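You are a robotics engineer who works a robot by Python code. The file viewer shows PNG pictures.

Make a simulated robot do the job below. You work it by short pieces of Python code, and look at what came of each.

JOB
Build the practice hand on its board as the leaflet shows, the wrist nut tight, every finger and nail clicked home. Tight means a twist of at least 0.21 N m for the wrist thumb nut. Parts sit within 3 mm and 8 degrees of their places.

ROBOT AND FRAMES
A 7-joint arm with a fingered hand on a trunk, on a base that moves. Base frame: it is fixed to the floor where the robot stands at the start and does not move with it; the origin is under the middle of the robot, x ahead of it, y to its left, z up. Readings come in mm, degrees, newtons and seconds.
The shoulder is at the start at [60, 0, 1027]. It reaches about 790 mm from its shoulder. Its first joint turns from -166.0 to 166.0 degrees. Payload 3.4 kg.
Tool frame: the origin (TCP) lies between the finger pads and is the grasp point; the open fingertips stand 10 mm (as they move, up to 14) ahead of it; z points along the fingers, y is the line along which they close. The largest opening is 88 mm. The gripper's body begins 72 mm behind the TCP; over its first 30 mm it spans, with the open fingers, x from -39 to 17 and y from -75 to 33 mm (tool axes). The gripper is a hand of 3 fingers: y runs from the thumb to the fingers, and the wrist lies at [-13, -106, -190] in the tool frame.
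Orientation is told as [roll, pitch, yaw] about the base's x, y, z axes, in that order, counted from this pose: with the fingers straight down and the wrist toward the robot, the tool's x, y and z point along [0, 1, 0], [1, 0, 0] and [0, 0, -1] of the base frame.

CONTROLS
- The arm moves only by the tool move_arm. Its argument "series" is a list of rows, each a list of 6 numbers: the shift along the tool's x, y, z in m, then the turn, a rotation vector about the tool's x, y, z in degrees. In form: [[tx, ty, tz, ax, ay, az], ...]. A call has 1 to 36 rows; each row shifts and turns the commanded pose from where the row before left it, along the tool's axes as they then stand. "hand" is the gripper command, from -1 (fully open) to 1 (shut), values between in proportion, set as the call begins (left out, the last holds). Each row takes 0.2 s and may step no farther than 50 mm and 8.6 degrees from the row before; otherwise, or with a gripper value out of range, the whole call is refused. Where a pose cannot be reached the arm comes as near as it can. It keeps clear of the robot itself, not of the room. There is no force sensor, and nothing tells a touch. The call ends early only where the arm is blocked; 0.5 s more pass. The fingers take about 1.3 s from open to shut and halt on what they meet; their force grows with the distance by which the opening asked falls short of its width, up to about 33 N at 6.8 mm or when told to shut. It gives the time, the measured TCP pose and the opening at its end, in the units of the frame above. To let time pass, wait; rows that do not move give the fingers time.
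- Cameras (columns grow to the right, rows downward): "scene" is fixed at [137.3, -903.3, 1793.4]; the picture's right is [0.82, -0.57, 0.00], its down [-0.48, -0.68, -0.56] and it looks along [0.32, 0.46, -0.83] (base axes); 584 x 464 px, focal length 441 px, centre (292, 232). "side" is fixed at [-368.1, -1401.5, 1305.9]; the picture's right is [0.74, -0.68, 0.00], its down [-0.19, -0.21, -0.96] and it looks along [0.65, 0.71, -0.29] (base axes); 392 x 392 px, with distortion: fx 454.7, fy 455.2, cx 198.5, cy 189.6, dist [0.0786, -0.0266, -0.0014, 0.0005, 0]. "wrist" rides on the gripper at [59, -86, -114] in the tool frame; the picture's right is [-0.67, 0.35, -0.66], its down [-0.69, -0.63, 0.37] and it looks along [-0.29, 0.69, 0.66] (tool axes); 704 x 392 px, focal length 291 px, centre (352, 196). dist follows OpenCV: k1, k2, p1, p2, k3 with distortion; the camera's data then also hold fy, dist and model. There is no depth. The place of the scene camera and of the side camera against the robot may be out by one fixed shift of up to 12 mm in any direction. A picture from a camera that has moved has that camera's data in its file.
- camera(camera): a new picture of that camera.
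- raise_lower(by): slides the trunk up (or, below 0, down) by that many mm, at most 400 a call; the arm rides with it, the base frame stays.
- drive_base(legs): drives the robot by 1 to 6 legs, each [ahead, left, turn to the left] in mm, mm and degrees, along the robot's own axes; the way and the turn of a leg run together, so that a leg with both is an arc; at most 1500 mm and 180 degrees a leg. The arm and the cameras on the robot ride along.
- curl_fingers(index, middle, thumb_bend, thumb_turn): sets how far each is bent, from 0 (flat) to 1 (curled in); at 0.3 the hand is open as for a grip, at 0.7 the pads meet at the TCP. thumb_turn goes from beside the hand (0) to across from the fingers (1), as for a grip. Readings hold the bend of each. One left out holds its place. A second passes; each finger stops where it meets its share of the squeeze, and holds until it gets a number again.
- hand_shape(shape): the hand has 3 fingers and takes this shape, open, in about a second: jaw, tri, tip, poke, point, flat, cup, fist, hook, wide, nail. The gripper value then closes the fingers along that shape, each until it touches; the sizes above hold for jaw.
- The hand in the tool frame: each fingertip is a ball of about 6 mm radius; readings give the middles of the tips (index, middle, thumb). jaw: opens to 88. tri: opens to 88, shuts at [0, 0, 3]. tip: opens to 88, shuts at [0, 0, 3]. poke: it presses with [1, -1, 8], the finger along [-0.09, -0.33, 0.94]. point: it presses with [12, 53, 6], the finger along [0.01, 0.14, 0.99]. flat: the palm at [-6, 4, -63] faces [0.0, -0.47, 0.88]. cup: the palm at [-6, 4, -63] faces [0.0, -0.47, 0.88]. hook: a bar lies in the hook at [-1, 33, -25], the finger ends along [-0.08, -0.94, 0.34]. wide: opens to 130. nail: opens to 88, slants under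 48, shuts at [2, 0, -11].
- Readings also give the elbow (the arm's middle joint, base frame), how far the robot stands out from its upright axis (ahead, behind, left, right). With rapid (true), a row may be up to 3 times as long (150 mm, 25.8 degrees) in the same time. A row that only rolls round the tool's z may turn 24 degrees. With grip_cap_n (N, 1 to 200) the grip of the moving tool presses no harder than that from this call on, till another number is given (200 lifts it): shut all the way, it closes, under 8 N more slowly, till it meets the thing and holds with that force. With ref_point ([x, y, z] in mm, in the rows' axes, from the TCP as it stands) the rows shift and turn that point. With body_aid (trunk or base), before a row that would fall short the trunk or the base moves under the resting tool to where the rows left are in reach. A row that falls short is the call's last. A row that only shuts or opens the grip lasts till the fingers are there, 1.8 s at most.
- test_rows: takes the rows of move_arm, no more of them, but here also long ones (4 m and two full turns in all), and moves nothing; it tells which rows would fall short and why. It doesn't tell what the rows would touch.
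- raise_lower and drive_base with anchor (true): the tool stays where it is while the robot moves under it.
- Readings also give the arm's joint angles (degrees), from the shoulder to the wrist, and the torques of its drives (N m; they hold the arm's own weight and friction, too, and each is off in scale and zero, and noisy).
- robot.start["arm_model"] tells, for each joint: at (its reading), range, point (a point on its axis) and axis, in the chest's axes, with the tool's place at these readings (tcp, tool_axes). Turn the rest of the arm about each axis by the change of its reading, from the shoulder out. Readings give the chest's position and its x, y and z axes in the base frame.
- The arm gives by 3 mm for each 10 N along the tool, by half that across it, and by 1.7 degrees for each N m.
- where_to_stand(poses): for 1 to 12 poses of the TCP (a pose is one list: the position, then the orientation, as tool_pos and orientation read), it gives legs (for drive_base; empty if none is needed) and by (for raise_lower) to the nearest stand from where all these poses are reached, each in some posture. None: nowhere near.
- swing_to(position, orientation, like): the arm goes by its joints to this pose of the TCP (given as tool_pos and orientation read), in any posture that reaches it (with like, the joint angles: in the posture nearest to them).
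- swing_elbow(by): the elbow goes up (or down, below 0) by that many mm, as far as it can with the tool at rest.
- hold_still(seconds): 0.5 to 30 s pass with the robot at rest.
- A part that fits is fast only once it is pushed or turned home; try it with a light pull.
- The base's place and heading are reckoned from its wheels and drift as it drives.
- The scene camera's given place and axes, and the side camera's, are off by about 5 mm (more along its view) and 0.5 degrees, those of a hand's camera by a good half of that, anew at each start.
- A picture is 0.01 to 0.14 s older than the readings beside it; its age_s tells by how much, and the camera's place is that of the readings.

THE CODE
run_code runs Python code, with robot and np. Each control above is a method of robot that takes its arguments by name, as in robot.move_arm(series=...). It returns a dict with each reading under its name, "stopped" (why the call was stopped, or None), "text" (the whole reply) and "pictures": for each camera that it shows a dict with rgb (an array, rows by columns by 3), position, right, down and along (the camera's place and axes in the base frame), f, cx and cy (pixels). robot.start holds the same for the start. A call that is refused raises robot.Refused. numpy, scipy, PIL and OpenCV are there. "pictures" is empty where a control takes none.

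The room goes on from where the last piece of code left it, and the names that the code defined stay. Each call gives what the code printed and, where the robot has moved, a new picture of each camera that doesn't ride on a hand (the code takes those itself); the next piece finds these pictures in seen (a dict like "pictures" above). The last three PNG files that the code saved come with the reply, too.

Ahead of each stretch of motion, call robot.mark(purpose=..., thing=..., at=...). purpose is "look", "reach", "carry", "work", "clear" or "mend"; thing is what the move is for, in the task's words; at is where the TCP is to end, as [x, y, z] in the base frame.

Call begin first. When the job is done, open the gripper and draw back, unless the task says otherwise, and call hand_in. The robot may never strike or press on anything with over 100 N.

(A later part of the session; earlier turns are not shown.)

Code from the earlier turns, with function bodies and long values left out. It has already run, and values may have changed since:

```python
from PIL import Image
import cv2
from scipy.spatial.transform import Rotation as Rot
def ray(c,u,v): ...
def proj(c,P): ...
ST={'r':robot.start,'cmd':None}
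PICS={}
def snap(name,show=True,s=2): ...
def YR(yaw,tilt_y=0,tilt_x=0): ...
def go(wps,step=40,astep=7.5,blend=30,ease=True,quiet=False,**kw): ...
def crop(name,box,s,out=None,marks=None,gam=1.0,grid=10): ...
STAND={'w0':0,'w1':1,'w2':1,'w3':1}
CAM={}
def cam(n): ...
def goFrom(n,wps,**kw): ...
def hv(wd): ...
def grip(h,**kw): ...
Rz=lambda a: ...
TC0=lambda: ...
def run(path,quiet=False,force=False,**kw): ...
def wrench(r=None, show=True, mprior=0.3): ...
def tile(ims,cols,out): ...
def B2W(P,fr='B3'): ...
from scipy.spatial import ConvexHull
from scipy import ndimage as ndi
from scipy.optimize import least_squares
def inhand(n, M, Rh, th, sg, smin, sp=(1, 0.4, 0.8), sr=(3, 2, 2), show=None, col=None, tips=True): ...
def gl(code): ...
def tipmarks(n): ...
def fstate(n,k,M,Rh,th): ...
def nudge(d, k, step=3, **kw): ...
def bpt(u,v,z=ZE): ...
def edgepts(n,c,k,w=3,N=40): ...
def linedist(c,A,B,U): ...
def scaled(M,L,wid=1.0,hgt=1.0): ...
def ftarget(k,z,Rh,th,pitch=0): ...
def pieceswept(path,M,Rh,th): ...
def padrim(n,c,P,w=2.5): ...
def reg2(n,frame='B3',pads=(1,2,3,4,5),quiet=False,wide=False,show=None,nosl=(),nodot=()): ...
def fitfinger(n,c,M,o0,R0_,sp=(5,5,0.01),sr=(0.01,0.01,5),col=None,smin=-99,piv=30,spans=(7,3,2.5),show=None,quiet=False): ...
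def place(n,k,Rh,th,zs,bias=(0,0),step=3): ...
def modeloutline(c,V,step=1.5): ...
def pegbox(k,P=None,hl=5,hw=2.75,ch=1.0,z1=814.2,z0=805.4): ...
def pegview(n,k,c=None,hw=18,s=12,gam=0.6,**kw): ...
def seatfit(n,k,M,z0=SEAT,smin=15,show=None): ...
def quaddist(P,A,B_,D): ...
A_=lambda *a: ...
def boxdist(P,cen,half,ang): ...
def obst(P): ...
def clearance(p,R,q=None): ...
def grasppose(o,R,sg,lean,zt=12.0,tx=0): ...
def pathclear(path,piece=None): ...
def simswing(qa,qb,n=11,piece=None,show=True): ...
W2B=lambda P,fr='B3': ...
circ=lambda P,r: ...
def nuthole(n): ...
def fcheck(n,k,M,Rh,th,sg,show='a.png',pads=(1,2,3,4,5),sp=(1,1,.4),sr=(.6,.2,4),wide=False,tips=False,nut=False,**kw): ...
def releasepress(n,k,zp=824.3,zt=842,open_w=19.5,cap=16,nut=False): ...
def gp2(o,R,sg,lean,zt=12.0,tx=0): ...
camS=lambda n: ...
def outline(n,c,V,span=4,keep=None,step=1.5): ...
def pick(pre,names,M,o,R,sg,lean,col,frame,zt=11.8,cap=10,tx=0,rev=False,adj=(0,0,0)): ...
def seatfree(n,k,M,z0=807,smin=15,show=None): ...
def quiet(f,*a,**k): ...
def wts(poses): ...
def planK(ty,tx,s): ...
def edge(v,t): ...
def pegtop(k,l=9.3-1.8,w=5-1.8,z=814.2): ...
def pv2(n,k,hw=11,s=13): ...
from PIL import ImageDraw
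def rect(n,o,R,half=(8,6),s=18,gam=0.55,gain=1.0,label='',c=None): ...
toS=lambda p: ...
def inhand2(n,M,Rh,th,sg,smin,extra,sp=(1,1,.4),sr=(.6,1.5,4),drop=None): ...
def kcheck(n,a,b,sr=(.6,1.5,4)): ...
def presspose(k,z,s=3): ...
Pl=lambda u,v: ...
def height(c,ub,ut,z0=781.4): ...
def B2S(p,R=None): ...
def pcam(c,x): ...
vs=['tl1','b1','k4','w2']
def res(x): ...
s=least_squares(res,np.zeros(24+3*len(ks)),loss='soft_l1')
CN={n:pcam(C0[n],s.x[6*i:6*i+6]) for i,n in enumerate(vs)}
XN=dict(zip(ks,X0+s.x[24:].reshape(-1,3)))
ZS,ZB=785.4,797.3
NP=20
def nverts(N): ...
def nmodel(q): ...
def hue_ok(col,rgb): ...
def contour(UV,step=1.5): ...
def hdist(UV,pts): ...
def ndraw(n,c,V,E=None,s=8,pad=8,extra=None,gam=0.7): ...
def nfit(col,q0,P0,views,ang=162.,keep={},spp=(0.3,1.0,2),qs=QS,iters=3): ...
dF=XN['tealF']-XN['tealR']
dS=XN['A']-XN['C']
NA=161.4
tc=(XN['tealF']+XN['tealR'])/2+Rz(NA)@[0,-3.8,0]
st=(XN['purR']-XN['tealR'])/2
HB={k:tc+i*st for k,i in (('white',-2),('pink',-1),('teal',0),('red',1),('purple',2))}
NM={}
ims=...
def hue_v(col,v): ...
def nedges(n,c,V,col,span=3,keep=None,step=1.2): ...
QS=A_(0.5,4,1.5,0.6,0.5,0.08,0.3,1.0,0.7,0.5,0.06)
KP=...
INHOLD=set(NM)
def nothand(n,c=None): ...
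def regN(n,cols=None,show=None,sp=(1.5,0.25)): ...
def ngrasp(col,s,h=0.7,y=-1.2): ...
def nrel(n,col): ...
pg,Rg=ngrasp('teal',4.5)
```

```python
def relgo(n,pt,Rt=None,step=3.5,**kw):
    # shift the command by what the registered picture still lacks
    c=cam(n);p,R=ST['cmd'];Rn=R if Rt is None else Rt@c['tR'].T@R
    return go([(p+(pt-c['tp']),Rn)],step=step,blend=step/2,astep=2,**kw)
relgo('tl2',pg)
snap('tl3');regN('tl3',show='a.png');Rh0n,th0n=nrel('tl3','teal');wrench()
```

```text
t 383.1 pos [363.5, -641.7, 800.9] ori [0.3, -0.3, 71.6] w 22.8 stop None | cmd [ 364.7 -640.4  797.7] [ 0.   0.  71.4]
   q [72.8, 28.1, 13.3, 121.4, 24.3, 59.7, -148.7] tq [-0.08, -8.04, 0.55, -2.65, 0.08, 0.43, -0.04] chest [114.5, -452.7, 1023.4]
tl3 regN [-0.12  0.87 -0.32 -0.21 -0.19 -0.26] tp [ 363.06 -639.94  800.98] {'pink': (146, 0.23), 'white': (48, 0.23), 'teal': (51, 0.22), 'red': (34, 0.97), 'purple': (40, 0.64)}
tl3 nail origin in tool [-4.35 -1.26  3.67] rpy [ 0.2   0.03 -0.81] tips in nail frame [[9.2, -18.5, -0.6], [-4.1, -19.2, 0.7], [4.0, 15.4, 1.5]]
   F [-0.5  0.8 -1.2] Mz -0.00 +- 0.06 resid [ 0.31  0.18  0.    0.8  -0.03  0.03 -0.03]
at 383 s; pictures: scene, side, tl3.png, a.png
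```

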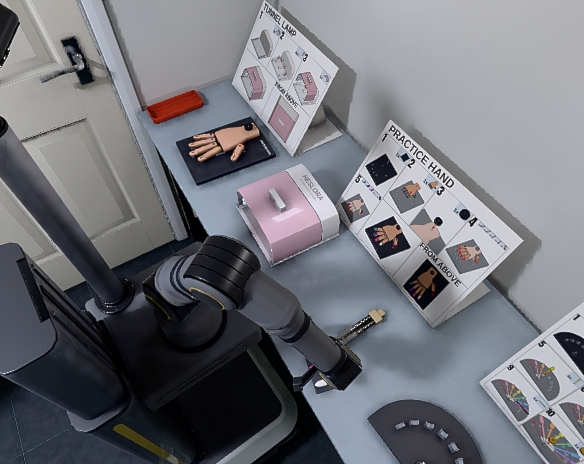

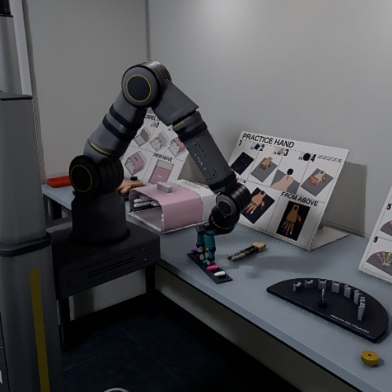

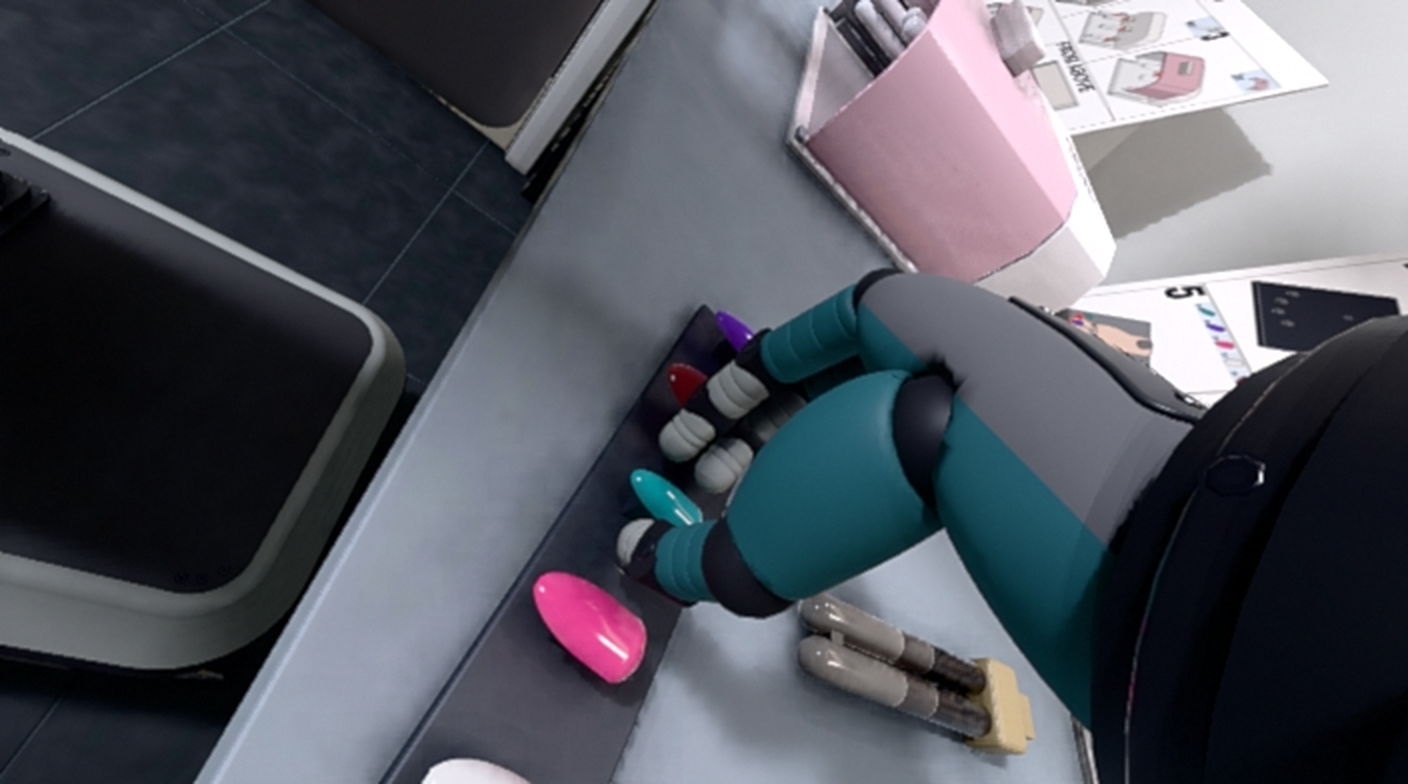

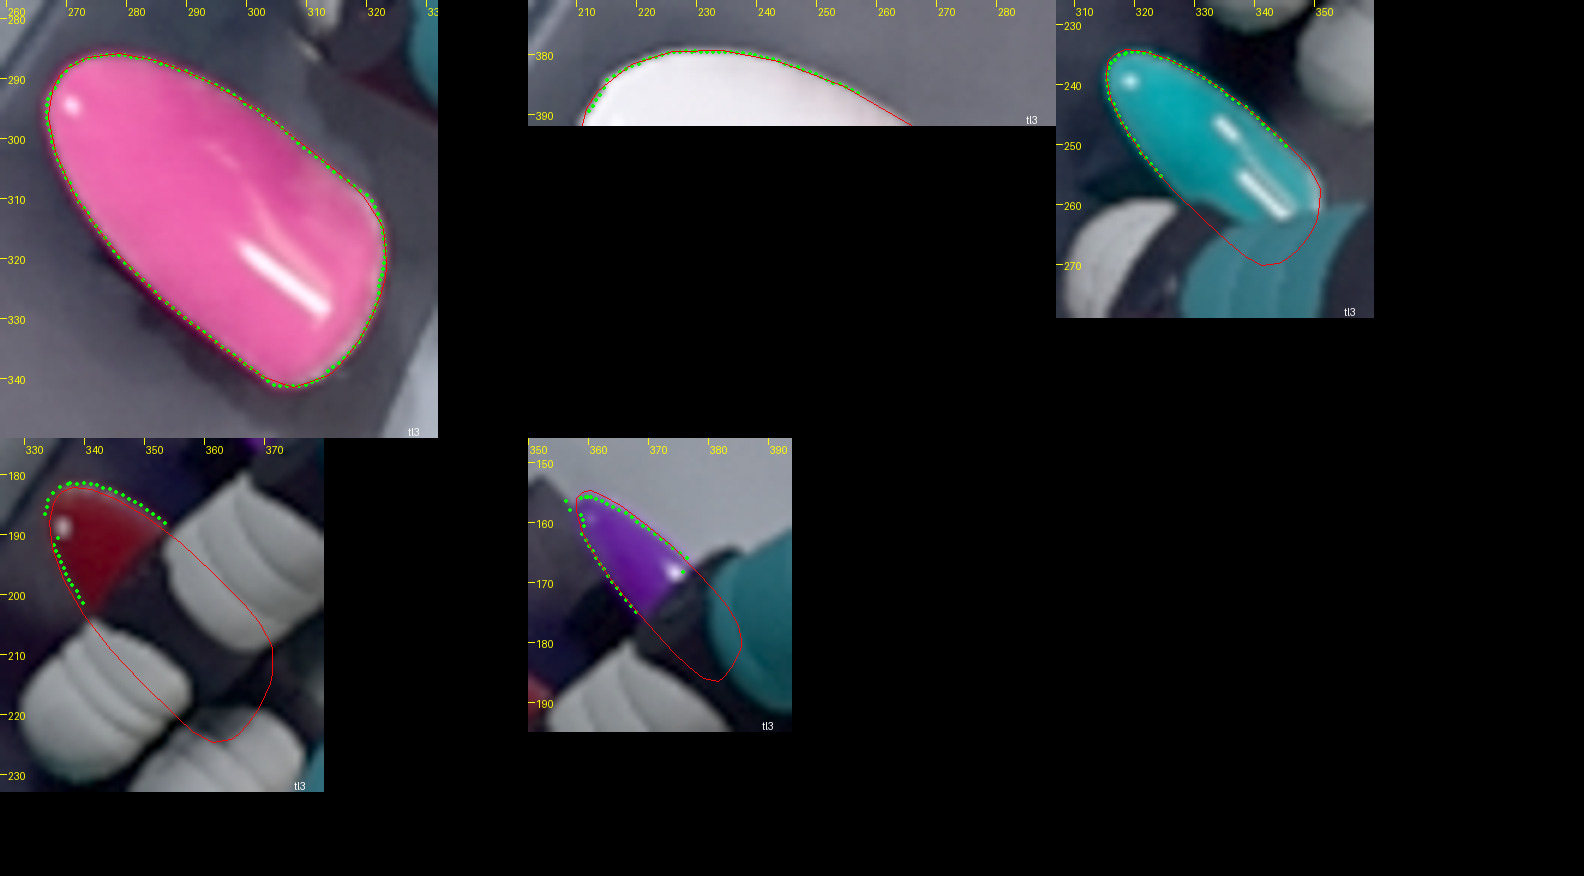

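```python
grip(1,grip_cap_n=5)
snap('tl4');regN('tl4',cols=['pink','white','red','purple']);nrel('tl4','teal');wrench()
def ninhand(n,col,Rh,th,sp=(1,1,.3),sr=(2,1.5,3),show=None,piv=4.5,quietly=False,spans=(4,2.5,2),keep2=None):
    c=dict(TC0());c['rgb']=PICS[n]['rgb'];V0=nverts(NM[col][0]);pv=A_(piv,0,0.5);x=np.zeros(7);kh=nothand(n)
    U=proj(c,PICS[n]['tips'])
    kp=lambda p:kh(p) and (keep2 is None or keep2(p))
    def un(x):
        R=Rh@Rot.from_rotvec(np.radians(x[3:6])).as_matrix();return th+Rh@(pv+x[:3])-R@pv,R
    for span in spans:
        o,R=un(x);E=nedges(n,c,V0@R.T+o,col,span,keep=kp,step=1.0)
        def res(x):
            o,R=un(x);return np.concatenate([(hdist(proj(c,V0@R.T+o),E)-x[6])/0.6,x[:3]/np.array(sp),x[3:6]/np.array(sr),[x[6]/0.3]])
        x=least_squares(res,x,loss='soft_l1',f_scale=1.5).x
    o,R=un(x)
    with np.printoptions(precision=2): print(n,'nail in hand dx',x,'N',len(E),'rms %.2f'%np.sqrt(np.mean((hdist(proj(c,V0@R.T+o),E)-x[6])**2)),'origin',o,'rpy',Rot.from_matrix(np.diag([1,-1,-1.])@R).as_euler('xyz',degrees=True))
    if show: ndraw(n,c,V0@R.T+o,E,12,pad=16).save(show)
    return R,o
a,b=ninhand('tl4','teal',Rh0n,th0n,show='a.png')
```

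```text
t 384.4 pos [363.3, -641.7, 800.6] ori [0.3, -0.4, 71.7] w 4.3 stop None | cmd [ 364.7 -640.4  797.7] [ 0.   0.  71.4]
   q [72.8, 28.1, 13.3, 121.5, 24.2, 59.6, -148.7] tq [-0.34, -7.67, 0.67, -3.32, 0.18, 0.56, -0.02] chest [114.4, -452.8, 1023.4]
   tips [[4.7, 6.9, 3.6], [-9.1, 8.2, 3.5], [0.0, -10.0, 3.2]] bend [0.69, 0.69, 0.67, 1.0]
tl4 regN [-0.11  1.18 -0.27 -0.25 -0.18 -0.27] tp [ 362.88 -639.65  800.73] {'pink': (147, 0.25), 'white': (45, 0.22), 'red': (41, 0.77), 'purple': (42, 0.54)}
tl4 nail origin in tool [-4.62 -1.47  3.42] rpy [ 0.18  0.04 -0.85] tips in nail frame [[9.4, -8.2, -0.1], [-4.3, -9.7, -0.0], [4.5, 8.6, 0.2]]
   F [0.  0.6 0. ] Mz 0.01 +- 0.06 resid [ 0.06  0.55  0.12  0.13  0.07  0.17 -0.01]
tl4 nail in hand dx [-1.09  0.13  0.02 -0.13 -0.12  0.11  0.02] N 31 rms 0.15 origin [-5.43 -1.39  3.65] rpy [ 0.07 -0.09 -0.7 ]
at 384 s; pictures: scene, side, tl4.png, a.png
```

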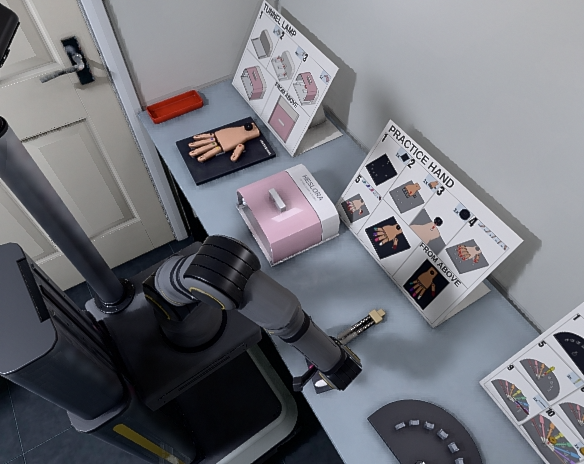

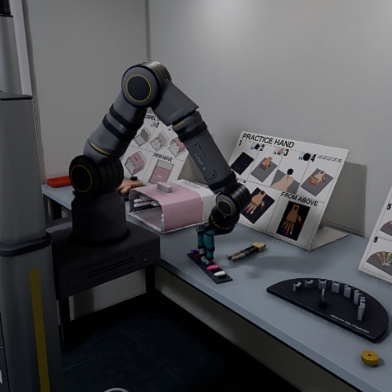

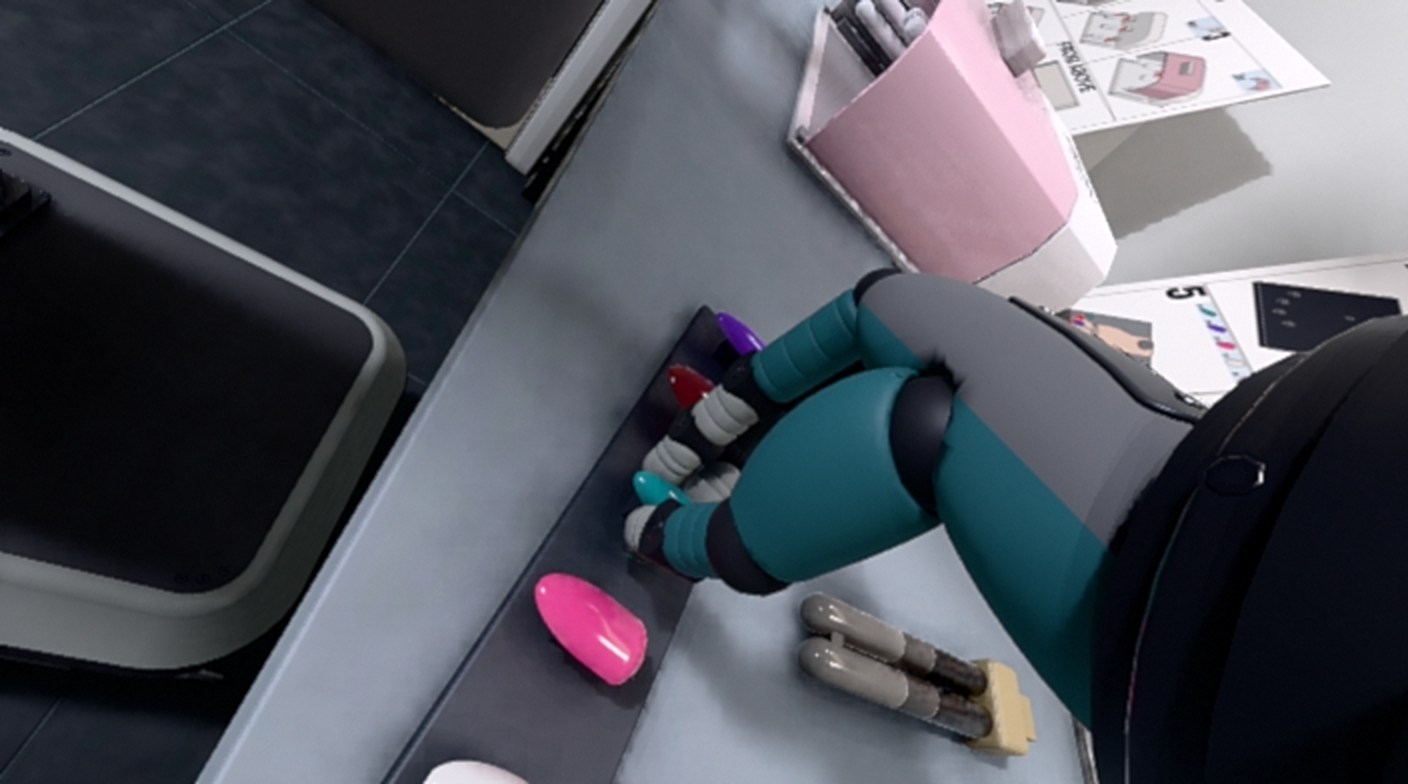

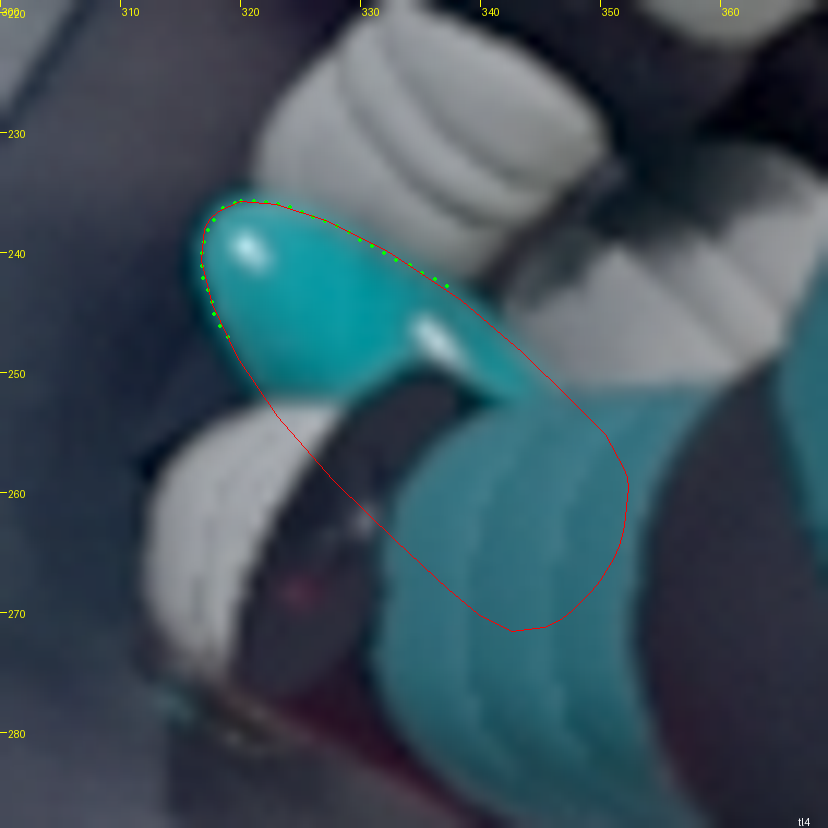

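```python
print(proj(TC0(),PICS['tl3']['tips']),proj(TC0(),PICS['tl4']['tips']))
robot.mark(purpose='carry',thing='teal nail',at=[float(x) for x in B2W(A_(459.5,121,823))])
p,R=ST['cmd']
run([(p+[0,0,z],R) for z in (3,6,9,13)])
snap('tl5');regN('tl5',cols=['pink','white','red','purple'],sp=(3,.4));wrench()
a,b=ninhand('tl5','teal',a,b,show='a.png')
```

```text
[[338.5 221.3]
 [355.8 235. ]
 [321.6 273.9]] [[331.9 234. ]
 [349.9 248.1]
 [325.6 263.6]]
t 385.6 pos [363.0, -641.7, 813.8] ori [0.3, -0.4, 71.7] w 3.8 stop None | cmd [ 364.7 -640.4  810.7] [ 0.   0.  71.4]
   q [72.9, 25.8, 13.5, 121.7, 24.3, 61.6, -148.0] tq [-0.04, -8.18, 0.48, -3.12, 0.17, 0.51, -0.04] chest [114.5, -452.7, 1023.4]
tl5 regN [-1.22 -0.25 -0.29 -0.39 -0.41 -0.31] tp [ 361.28 -640.87  813.26] {'pink': (138, 0.24), 'white': (57, 0.22), 'red': (44, 0.62), 'purple': (47, 0.61)}
   F [-0.4  0.5  0.2] Mz -0.01 +- 0.06 resid [ 0.36 -0.16 -0.03  0.47  0.05  0.12 -0.03]
numpy/_core/fromnumeric.py:3860: RuntimeWarning: Mean of empty slice.
  return _methods._mean(a, axis=axis, dtype=dtype,
numpy/_core/_methods.py:144: RuntimeWarning: invalid value encountered in scalar divide
  ret = ret.dtype.type(ret / rcount)
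tl5 nail in hand dx [0. 0. 0. 0. 0. 0. 0.] N 0 rms nan origin [-5.43 -1.39  3.65] rpy [ 0.07 -0.09 -0.7 ]
at 386 s; pictures: scene, side, tl5.png, a.png
```

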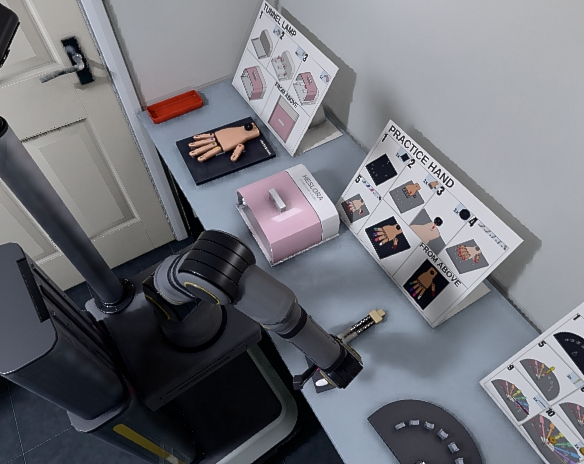

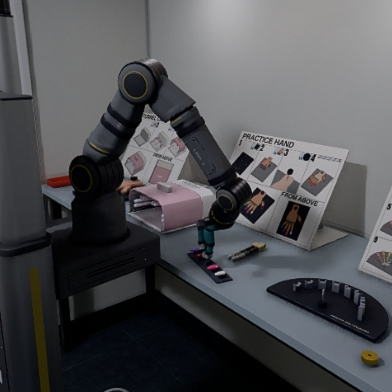

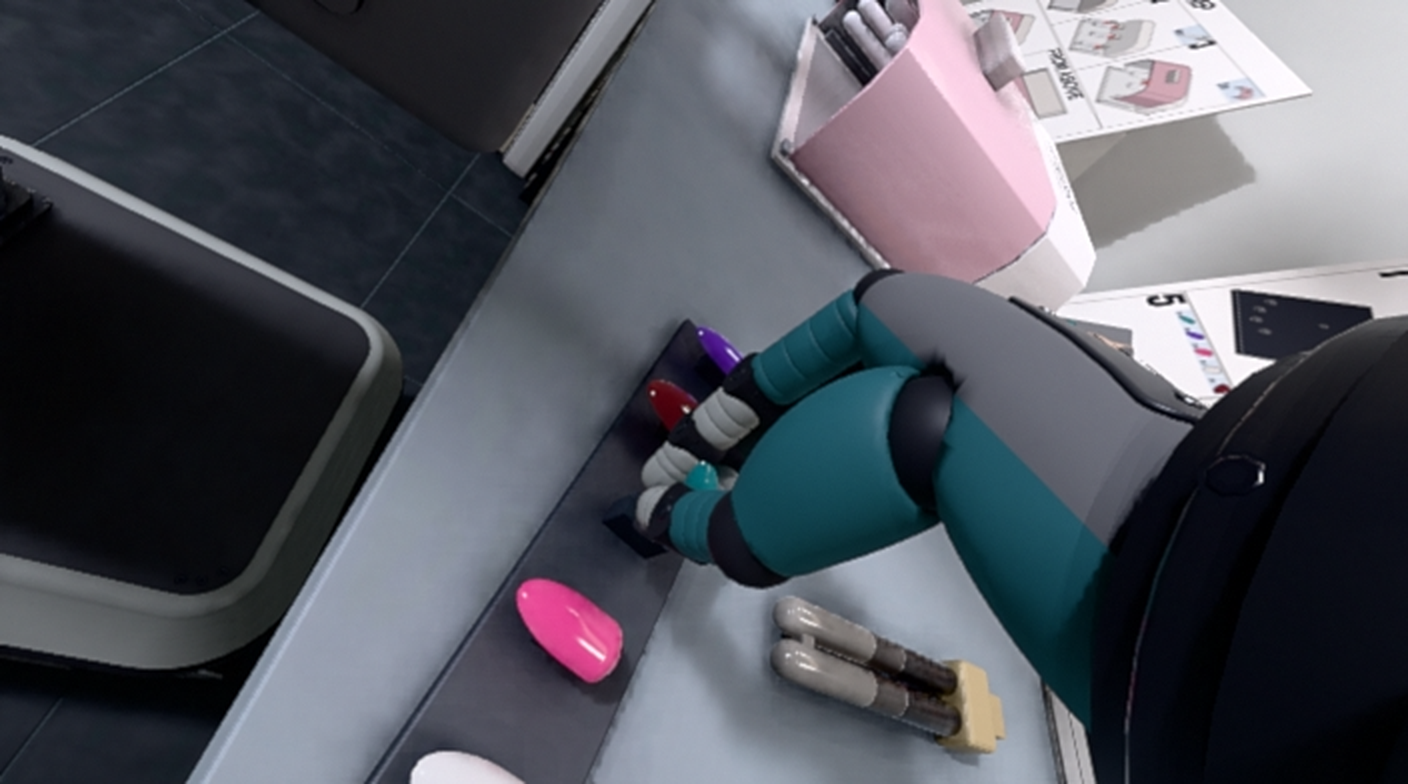

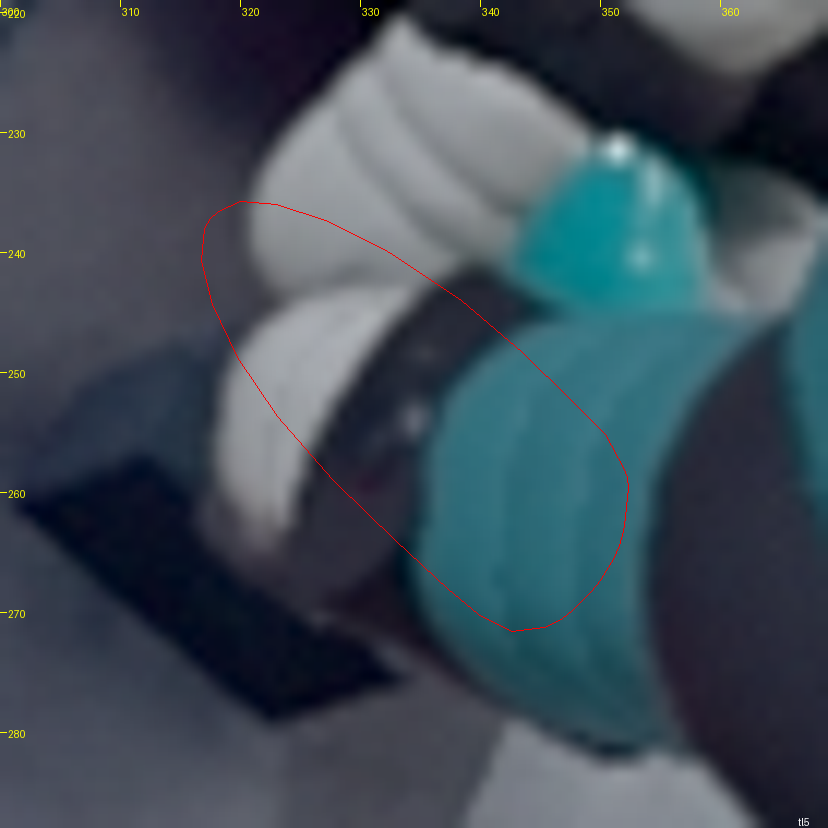

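```python
r=ST['r'];print(r['fingertips'],r['bend'],r['width'],PICS['tl5']['tips'])
crop('tl5',(295,205,385,290),12,'a.png',gam=0.55,marks=[proj(TC0(),PICS['tl5']['tips'])])
tile([crop(seen['side'],(190,235,235,280),12,gam=0.6),crop(seen['scene'],(295,335,345,395),10,gam=0.6)],2,'b.png')
```

```text
[[5.4, 2.6, 3.5], [-10.8, 6.4, 2.5], [1.4, -6.0, 0.3]] [0.71, 0.7, 0.67, 1.0] 3.8 [[  5.4   2.6   3.5]
 [-10.8   6.4   2.5]
 [  1.4  -6.    0.3]]
at 386 s; pictures: a.png, b.png
```

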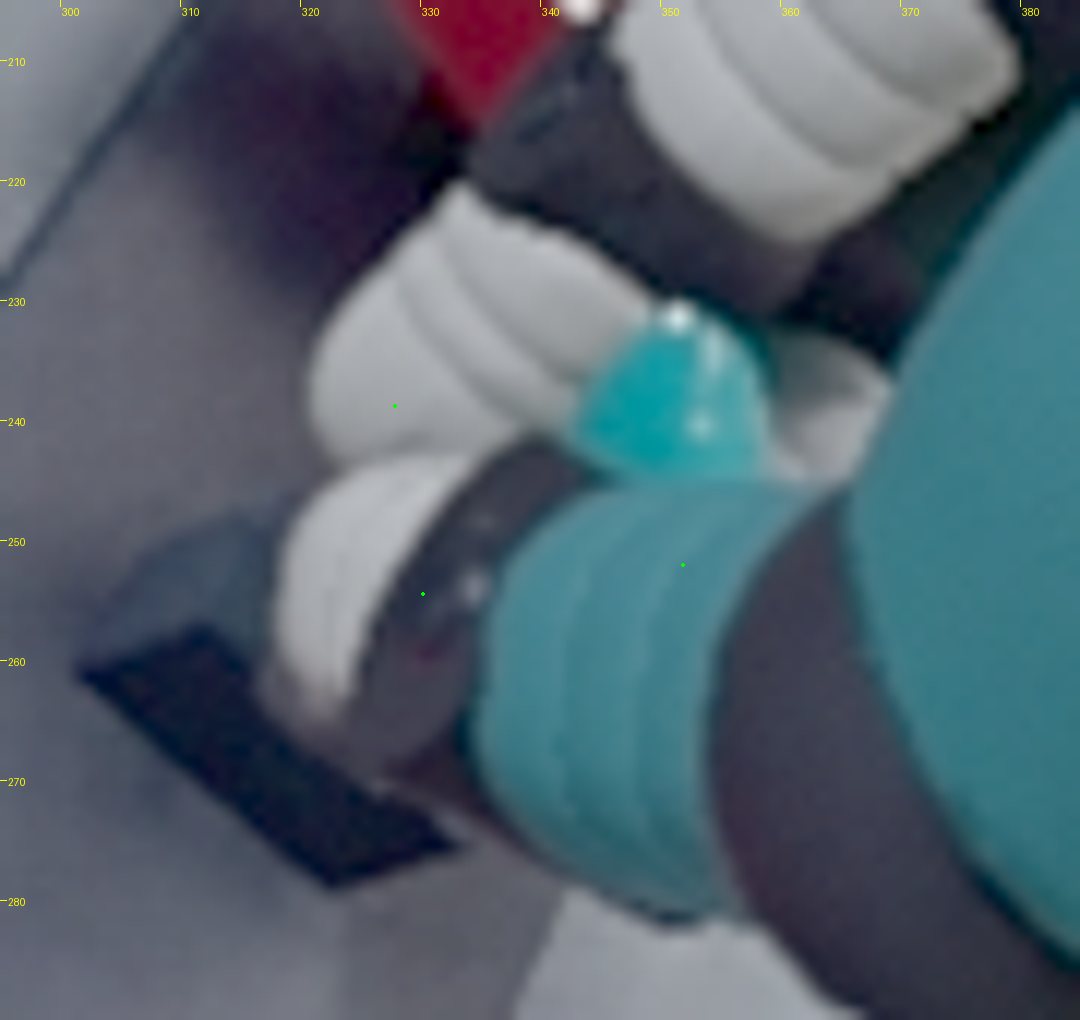

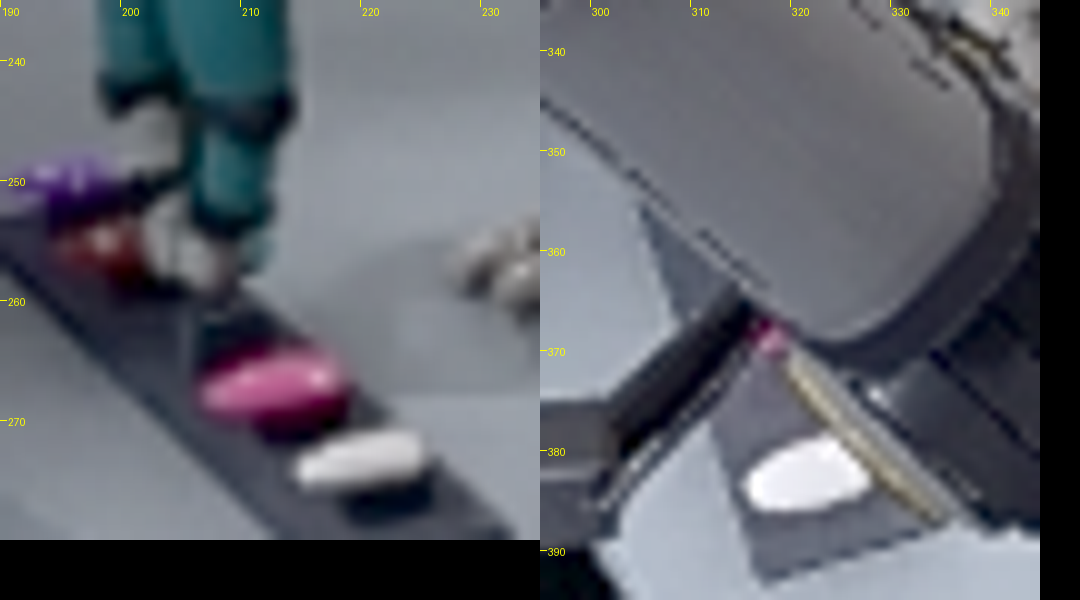

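```python
tile([crop('tl3',(310,225,360,275),13,gam=0.8),crop('tl5',(330,218,380,268),13,gam=0.8)],2,'a.png')
r=robot.camera(camera='wrist');w2_=r['pictures']['wrist']['rgb'];print(np.abs(w2_[225:250,340:362].astype(float)-PICS['tl5']['rgb'][225:250,340:362]).mean())
acc=np.mean([np.asarray(robot.camera(camera='side')['pictures']['side']['rgb']).astype(float) for i in range(6)],0)
sdm=dict(seen['side']);sdm['rgb']=acc.astype(np.uint8)
c=cam('tl5');Tw=PICS['tl5']['tips']@c['tR'].T+c['tp'];print(proj(seen['side'],Tw),proj(seen['side'],NM['pink'][1]+NM['pink'][2]@[7,0,2]))
crop(sdm,(192,238,226,274),28,'b.png',gam=0.6)
```

```text
3.7387878787878788
[[205.8 258.7]
 [211.  256.6]
 [208.7 258.6]] [214.  268.6]
at 386 s; pictures: a.png, b.png
```

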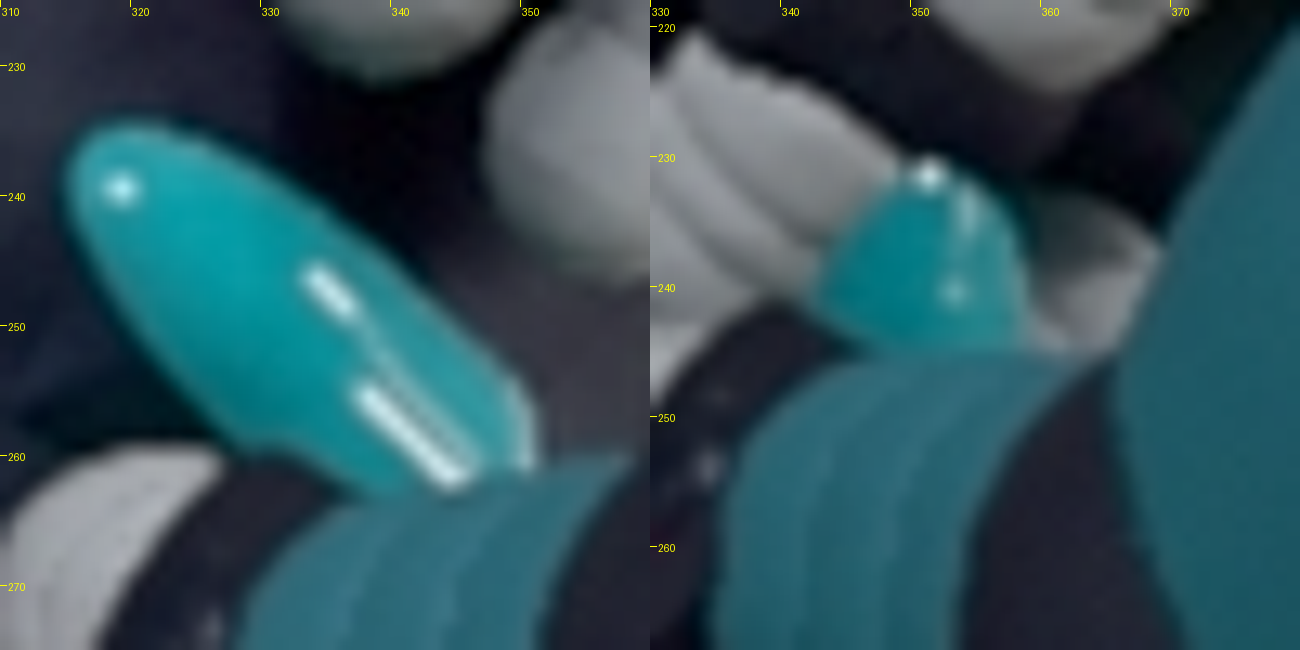

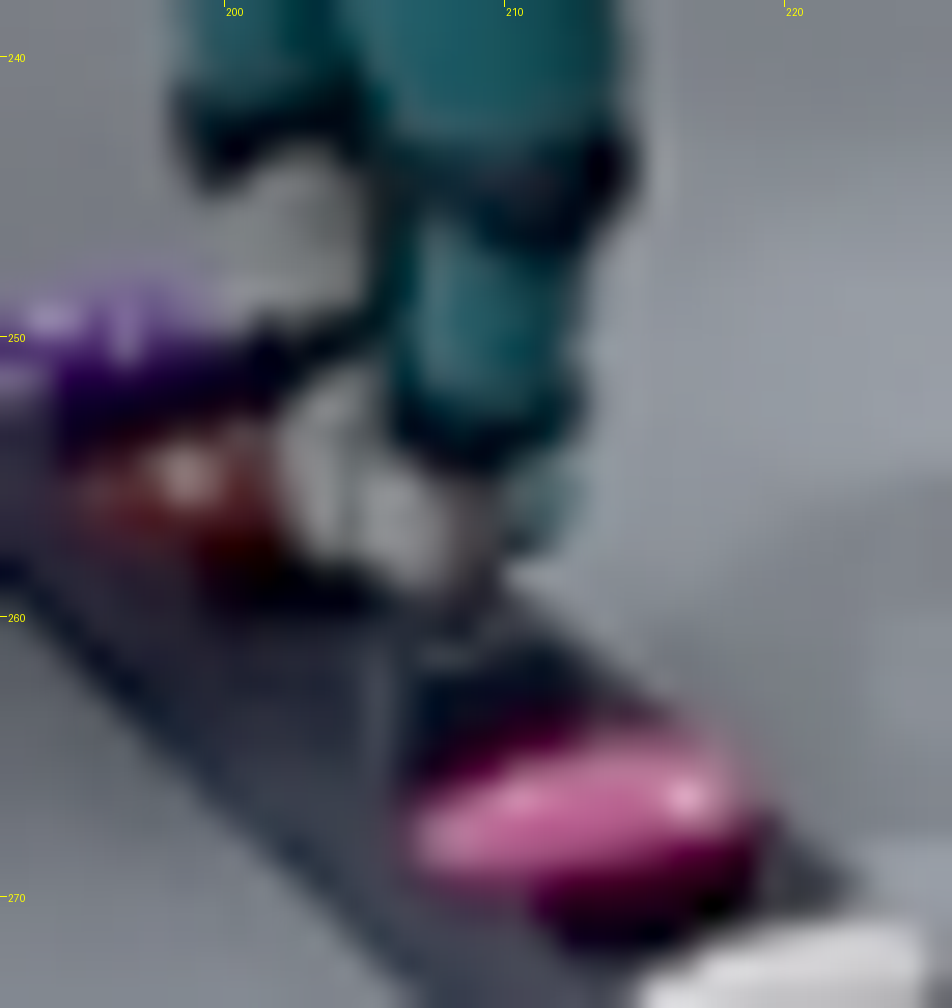

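```python
def ncloud(N,tab=(3.2,1.4,4.5)):
    s=np.linspace(N['s'][0],N['s'][-1],40);f=lambda k:np.interp(s,N['s'],N[k]);a_,t_,e_=f('a'),f('t'),f('e')
    ph=np.linspace(0,np.pi,21);P=[np.stack([s[:,None]+0*ph,a_[:,None]*np.cos(ph),e_[:,None]+(t_-e_)[:,None]*np.sin(ph)],-1).reshape(-1,3),np.stack([s[:,None]+0*ph,a_[:,None]*np.cos(ph),e_[:,None]-0.3+0*ph],-1).reshape(-1,3)]
    g=np.stack(np.meshgrid(np.linspace(-1,1,9)*tab[0],np.linspace(-1,1,4)*tab[1],-np.linspace(0,1,7)*tab[2]),-1).reshape(-1,3)
    return np.concatenate(P),g
Nt=NM['teal'][0];Pb,Pt=ncloud(Nt);V0=nverts(Nt);c0=TC0();T=PICS['tl5']['tips'].copy()
Eo=np.array([(342.4,240.5),(344.2,237.2),(346.2,234.2),(348.5,231.7),(351.3,230.2),(354.3,230.9),(356.6,233.2),(358.1,236.5),(358.9,240.3),(359.2,244)])
cs_=seen['side'];cw=cam('tl5');offS=A_(-1.45,-1.35)
# half vectors from the nail at rest
def surfn(Rh,th,u):
    Pw=Pb[:840]@Rh.T+th;G=Pb[:840].reshape(40,21,3);n=np.cross(np.gradient(G,axis=0),np.gradient(G,axis=1));n/=np.linalg.norm(n,axis=-1,keepdims=True)+1e-9;n=n.reshape(-1,3)
    n=n*np.sign(n[420+10,2]);nw=n@Rh.T;fr=((c0['position']-Pw)*nw).sum(1)>0;d=np.linalg.norm(proj(c0,Pw)-u,axis=1)+99*~fr;w=np.exp(-(d-d.min())**2/1.0-(d**2-d.min()**2)/1.5);m=(nw*w[:,None]).sum(0);return m/np.linalg.norm(m)
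HV=[surfn(Rh0n,th0n,A_(*u)) for u in ((319.4,239.5),(335.5,247.3),(341.3,258.3))];print(np.round(HV,2))
HU=[A_(351.5,231.4),A_(354.4,234),A_(353.4,240.4)]
def un(x): return A_(*x[:3]),np.diag([1,-1,-1.])@Rot.from_euler('xyz',x[3:6],degrees=True).as_matrix()
def res(x,parts=False):
    o,R=un(x);V=V0@R.T+o;Pw=np.r_[Pb,Pt]@R.T+o
    d=np.array([np.linalg.norm(Pw-t,axis=1).min() for t in T])
    us=proj(cs_,(Pb@R.T+o)@cw['tR'].T+cw['tp'])+offS;rt=us[us[:,0]>210.2]
    r=[hdist(proj(c0,V),Eo)/0.4,[min(d[0]-3.8,0)/0.6,(d[1]-4.2)/0.8,(d[2]-4.2)/0.8],[(us[:,0].max()-212.7)/0.4,((rt[:,1].max() if len(rt) else 250)-258)/0.6],np.concatenate([(surfn(R,o,u)-h)/0.3 for u,h in zip(HU[1:],HV[1:])])]
    return (r,d) if parts else np.concatenate(r)
rng=np.random.default_rng(0);out=[]
for i in range(40):
    e=A_(rng.uniform(-70,70),rng.uniform(-70,-10),rng.uniform(-60,20));R=un(np.r_[0,0,0,e])[1];t=rng.uniform(135,152);tip=c0['position']+t*ray(c0,351.3,231)[1]/np.linalg.norm(ray(c0,351.3,231)[1])
    s=least_squares(res,np.r_[tip-R@[16.3,0,0],e],x_scale=[1,1,1,5,5,5],max_nfev=40,diff_step=1e-3);out.append((s.cost,s.x))
out.sort(key=lambda v:v[0])
for cst,x in out[:12]:
    o,R=un(x);print('%.1f'%cst,x.round(1),'d',res(x,True)[1].round(1),'tips in nail frame',((T-o)@R).round(1).tolist())
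```

```text
[[ 0.4 -0.1 -0.9]
 [ 0.2 -0.  -1. ]
 [ 0.  -0.5 -0.9]]
2.1 [ -7.9  -1.2  -1.5 -30.5 -41.  -30.8] d [9.5 4.6 4.8] tips in nail frame [[6.8, 9.4, -9.0], [-1.6, -4.9, -7.5], [3.0, 10.2, 0.2]]
2.1 [ -7.9  -1.2  -1.5 -30.5 -41.  -30.8] d [9.5 4.6 4.8] tips in nail frame [[6.8, 9.4, -9.0], [-1.6, -4.9, -7.5], [3.0, 10.2, 0.2]]
2.1 [ -7.9  -1.2  -1.5 -30.5 -41.  -30.8] d [9.5 4.6 4.8] tips in nail frame [[6.8, 9.4, -9.0], [-1.6, -4.9, -7.5], [3.0, 10.2, 0.2]]
2.1 [ -7.9  -1.2  -1.5 -30.5 -41.  -30.8] d [9.5 4.6 4.8] tips in nail frame [[6.8, 9.4, -9.0], [-1.6, -4.9, -7.5], [3.0, 10.2, 0.2]]
2.1 [ -7.9  -1.2  -1.5 -30.5 -41.  -30.8] d [9.5 4.6 4.8] tips in nail frame [[6.8, 9.4, -9.0], [-1.6, -4.9, -7.5], [3.0, 10.2, 0.2]]
2.1 [ -7.9  -1.2  -1.5 -30.5 -41.  -30.8] d [9.5 4.6 4.8] tips in nail frame [[6.8, 9.4, -9.0], [-1.6, -4.9, -7.5], [3.0, 10.2, 0.2]]
2.1 [ -7.9  -1.2  -1.5 -30.5 -41.  -30.8] d [9.5 4.6 4.8] tips in nail frame [[6.8, 9.4, -9.0], [-1.6, -4.9, -7.5], [3.0, 10.2, 0.2]]
2.1 [ -7.9  -1.2  -1.5 -30.5 -41.  -30.8] d [9.5 4.6 4.8] tips in nail frame [[6.8, 9.4, -9.0], [-1.6, -4.9, -7.5], [3.0, 10.2, 0.2]]
2.1 [ -7.9  -1.2  -1.5 -30.5 -41.  -30.8] d [9.5 4.6 4.8] tips in nail frame [[6.8, 9.4, -9.0], [-1.6, -4.9, -7.5], [3.0, 10.2, 0.2]]
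2.1 [ -7.9  -1.2  -1.5 -30.5 -41.  -30.8] d [9.5 4.6 4.8] tips in nail frame [[6.8, 9.4, -9.0], [-1.6, -4.9, -7.5], [3.0, 10.2, 0.2]]
2.1 [ -7.9  -1.2  -1.5 -30.5 -41.  -30.8] d [9.5 4.6 4.8] tips in nail frame [[6.8, 9.4, -9.0], [-1.6, -4.9, -7.5], [3.0, 10.2, 0.2]]
2.1 [ -7.9  -1.2  -1.5 -30.5 -41.  -30.8] d [9.5 4.6 4.8] tips in nail frame [[6.8, 9.4, -9.0], [-1.6, -4.9, -7.5], [3.0, 10.2, 0.2]]
at 386 s; pictures: none, as the robot has not moved
```

```python
xfit=out[0][1].copy()
def onx(u,x):
    o,d=ray(c0,*u);return o+d*(x-o[0])/d[0]
print('index knuckle',onx((353,212),5),'tip',onx((337,229),5), 'closed',onx((349,219),5.4),onx((331,236),5.4))
def body(kind,td=4.5):
    N=NM['teal'][0];s=np.linspace(N['s'][0],N['s'][-1],26);f=lambda k:np.interp(s,N['s'],N[k]);a_,t_,e_=f('a'),f('t'),f('e');ph=np.linspace(0,2*np.pi,28,endpoint=False)
    if kind=='dome': zc=e_+0.3;lo=0.3+0*s;ex=1
    elif kind=='full': zc=e_+0.35*(t_-e_);lo=zc-e_;ex=1
    else: s=np.linspace(-7,14.5,26);a_=5+0*s;t_=4+0*s;zc=2+0*s;lo=2+0*s;ex=0.35
    cy=np.sign(np.cos(ph))*np.abs(np.cos(ph))**ex;cz=np.sign(np.sin(ph))*np.abs(np.sin(ph))**ex
    z=zc[:,None]+np.where(cz>0,(t_-zc)[:,None],lo[:,None])*cz
    P=np.stack([s[:,None]+0*ph,a_[:,None]*cy,z],-1).reshape(-1,3)
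    g=np.stack(np.meshgrid(np.linspace(-1,1,7)*3.2,np.array([-1,0,1])*1.4,-np.linspace(0.1,1,6)*td),-1).reshape(-1,3);g[:,:2]-=np.sign(g[:,:2])*np.clip(-g[:,2:3]-(td-1),0,1)*0.6
    return P.astype(np.float32),g.astype(np.float32),A_(2.6,0,1.3)
DIST=np.array([[0,0.45,-0.89],[0,0.45,-0.89],[0,-0.6,-0.8]])
def skew(v): z=0*v[:,0];return np.stack([z,-v[:,2],v[:,1],v[:,2],z,-v[:,0],-v[:,1],v[:,0],z],-1).reshape(-1,3,3)
def sim(kind,o,R,tipf,gdir,tabled,Tt=0.8,dt=0.0025,muf=0.8,mut=0.5,td=4.5,rad=5.8,rec=()):
    # hand frame; gdir: gravity direction; tabled(t): table's distance along gdir; tipf(t): (B,3,3) ball centres
    P,G,cm=body(kind,td);P=P-cm.astype(np.float32);G=G-cm.astype(np.float32);B=len(o);x=o+R@cm;R=R.copy();v=np.zeros((B,3));w=np.zeros((B,3));Ii=np.diag(1/A_(9.,34,38));gdir=np.array(gdir,float)
    grp=[np.nonzero((P[:,0]*a_>=0)&(P[:,1]*b_>=0))[0] for a_ in(1,-1) for b_ in(1,-1)];gg=[np.nonzero((G[:,0]*a_>0)&(G[:,1]*b_>0))[0] for a_ in(1,-1) for b_ in(1,-1)];ar=np.arange(B);snaps=[];lam=np.zeros((14,B,3))
    for k in range(int(Tt/dt)):
        t=k*dt;T0,T1=tipf(t),tipf(t+dt);C=[]
        for f in range(3):
            cl=np.einsum('bji,bj->bi',R,T0[:,f]-x).astype(np.float32);dl=np.einsum('bji,j->bi',R,DIST[f]).astype(np.float32)
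            for Q in (P,G):
                al=dl@Q.T-(dl*cl).sum(1)[:,None];d2=(Q*Q).sum(1)[None]-2*cl@Q.T+(cl*cl).sum(1)[:,None];h=np.clip(al,0,25);d2=d2-2*h*al+h*h;i=d2.argmin(1)
                r=np.einsum('bij,bj->bi',R,Q[i]);nv=x+r-(T0[:,f]+h[ar,i][:,None]*DIST[f]);dn=np.linalg.norm(nv,axis=1);C.append((r,nv/dn[:,None],dn-rad,(T1[:,f]-T0[:,f])/dt,muf))
        gl=np.einsum('bji,j->bi',R,gdir).astype(np.float32)
        for Q,gs in ((P,grp),(G,gg)):
            hh=gl@Q.T
            for ix in gs:
                r=np.einsum('bij,bj->bi',R,Q[ix[hh[:,ix].argmax(1)]]);C.append((r,np.tile(-gdir,(B,1)),tabled(t)-(x+r)@gdir,0*x,mut))
        Iw=R@Ii@R.transpose(0,2,1);v=v+9810*gdir*dt;w*=0.98;act=[]
        for j,(r,n,gap,vb,mu) in enumerate(C):
            if gap.min()>0.6: lam[j]=0;continue
            S=skew(r);K=np.eye(3)-S@Iw@S;kn=np.einsum('bi,bij,bj->b',n,K,n);kt=np.trace(K,axis1=1,axis2=2)-kn;IS=Iw@S
            lam[j]*=0.9*(gap<0.1)[:,None];v=v+lam[j];w=w+np.einsum('bij,bj->bi',IS,lam[j]);act.append((j,S,IS,n,np.where(gap>0,-gap/dt,np.minimum(-gap*0.15/dt,15)),vb,mu,kn,kt))
        for it in range(5):
            for j,S,IS,n,bias,vb,mu,kn,kt in act:
                u=v-np.einsum('bij,bj->bi',S,w)-vb;un_=(u*n).sum(1);l0=(lam[j]*n).sum(1);ln=np.maximum(l0+(bias-un_)/kn,0)
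                lt=lam[j]-l0[:,None]*n-(u-un_[:,None]*n)/kt[:,None];m=np.linalg.norm(lt,axis=1);lt*=np.minimum(1,mu*ln/(m+1e-9))[:,None];dl=ln[:,None]*n+lt-lam[j];lam[j]+=dl;v=v+dl;w=w+np.einsum('bij,bj->bi',IS,dl)
        x=x+v*dt;R=Rot.from_rotvec(w*dt).as_matrix()@R
        if any(abs(t-q)<dt/2 for q in rec): snaps.append((x-R@cm,R.copy()))
    return snaps+[(x-R@cm,R)]
# sample of likely present poses
def gauss_pose(n):
    s=least_squares(res,xfit,x_scale=[1,1,1,5,5,5],diff_step=1e-2,max_nfev=3);Cv=np.linalg.inv(s.jac.T@s.jac+np.diag(1/A_(3,3,3,20,20,20)**2));print('sd',np.sqrt(np.diag(Cv)).round(1));return rng.multivariate_normal(xfit,Cv*1.5,n)
XS=gauss_pose(60);O0=XS[:,:3];R0s=np.array([un(x)[1] for x in XS]);T5=PICS['tl5']['tips'].copy()
def tilt_up(R,g): return np.degrees(np.arccos(np.clip(-(R[:,:,2]@g),-1,1)))
import time;t0=time.time()
def opening(t,sp=(1,1,1),v=14,T_=T5): 
    d=np.array([[0,sp[0],0],[0,sp[1],0],[0,-sp[2],0]])*v*min(t,0.7)+np.array([[0,0,0],[0,1.6,0],[0,-1.6,0]]);return np.tile(T_+d,(60,1,1))
S=sim('dome',O0,R0s,opening,[0,0,1],lambda t:9.6,Tt=0.9,rec=(0.2,0.35,0.5))
for o_,R_ in S: print(np.percentile(tilt_up(R_,A_(0,0,1)),[10,25,50,75,90]).round(),np.median(o_,0).round(1))
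print(time.time()-t0)
```

```text
index knuckle [ 5.  18.8 -8.1] tip [5. 9. 0.] closed [ 5.4 12.6 -8.5] [5.4 4.  1.7]
sd [0.5 0.6 0.8 4.4 3.2 6.8]
[39. 41. 44. 46. 48.] [-8.3 -0.3  4.1]
[34. 37. 40. 42. 44.] [-8.2  0.2  4.4]
[28. 33. 36. 39. 41.] [-7.9  0.5  4.4]
[15. 23. 30. 33. 35.] [-7.5  1.2  4.4]
3.0161120891571045
at 386 s; pictures: none, as the robot has not moved
```

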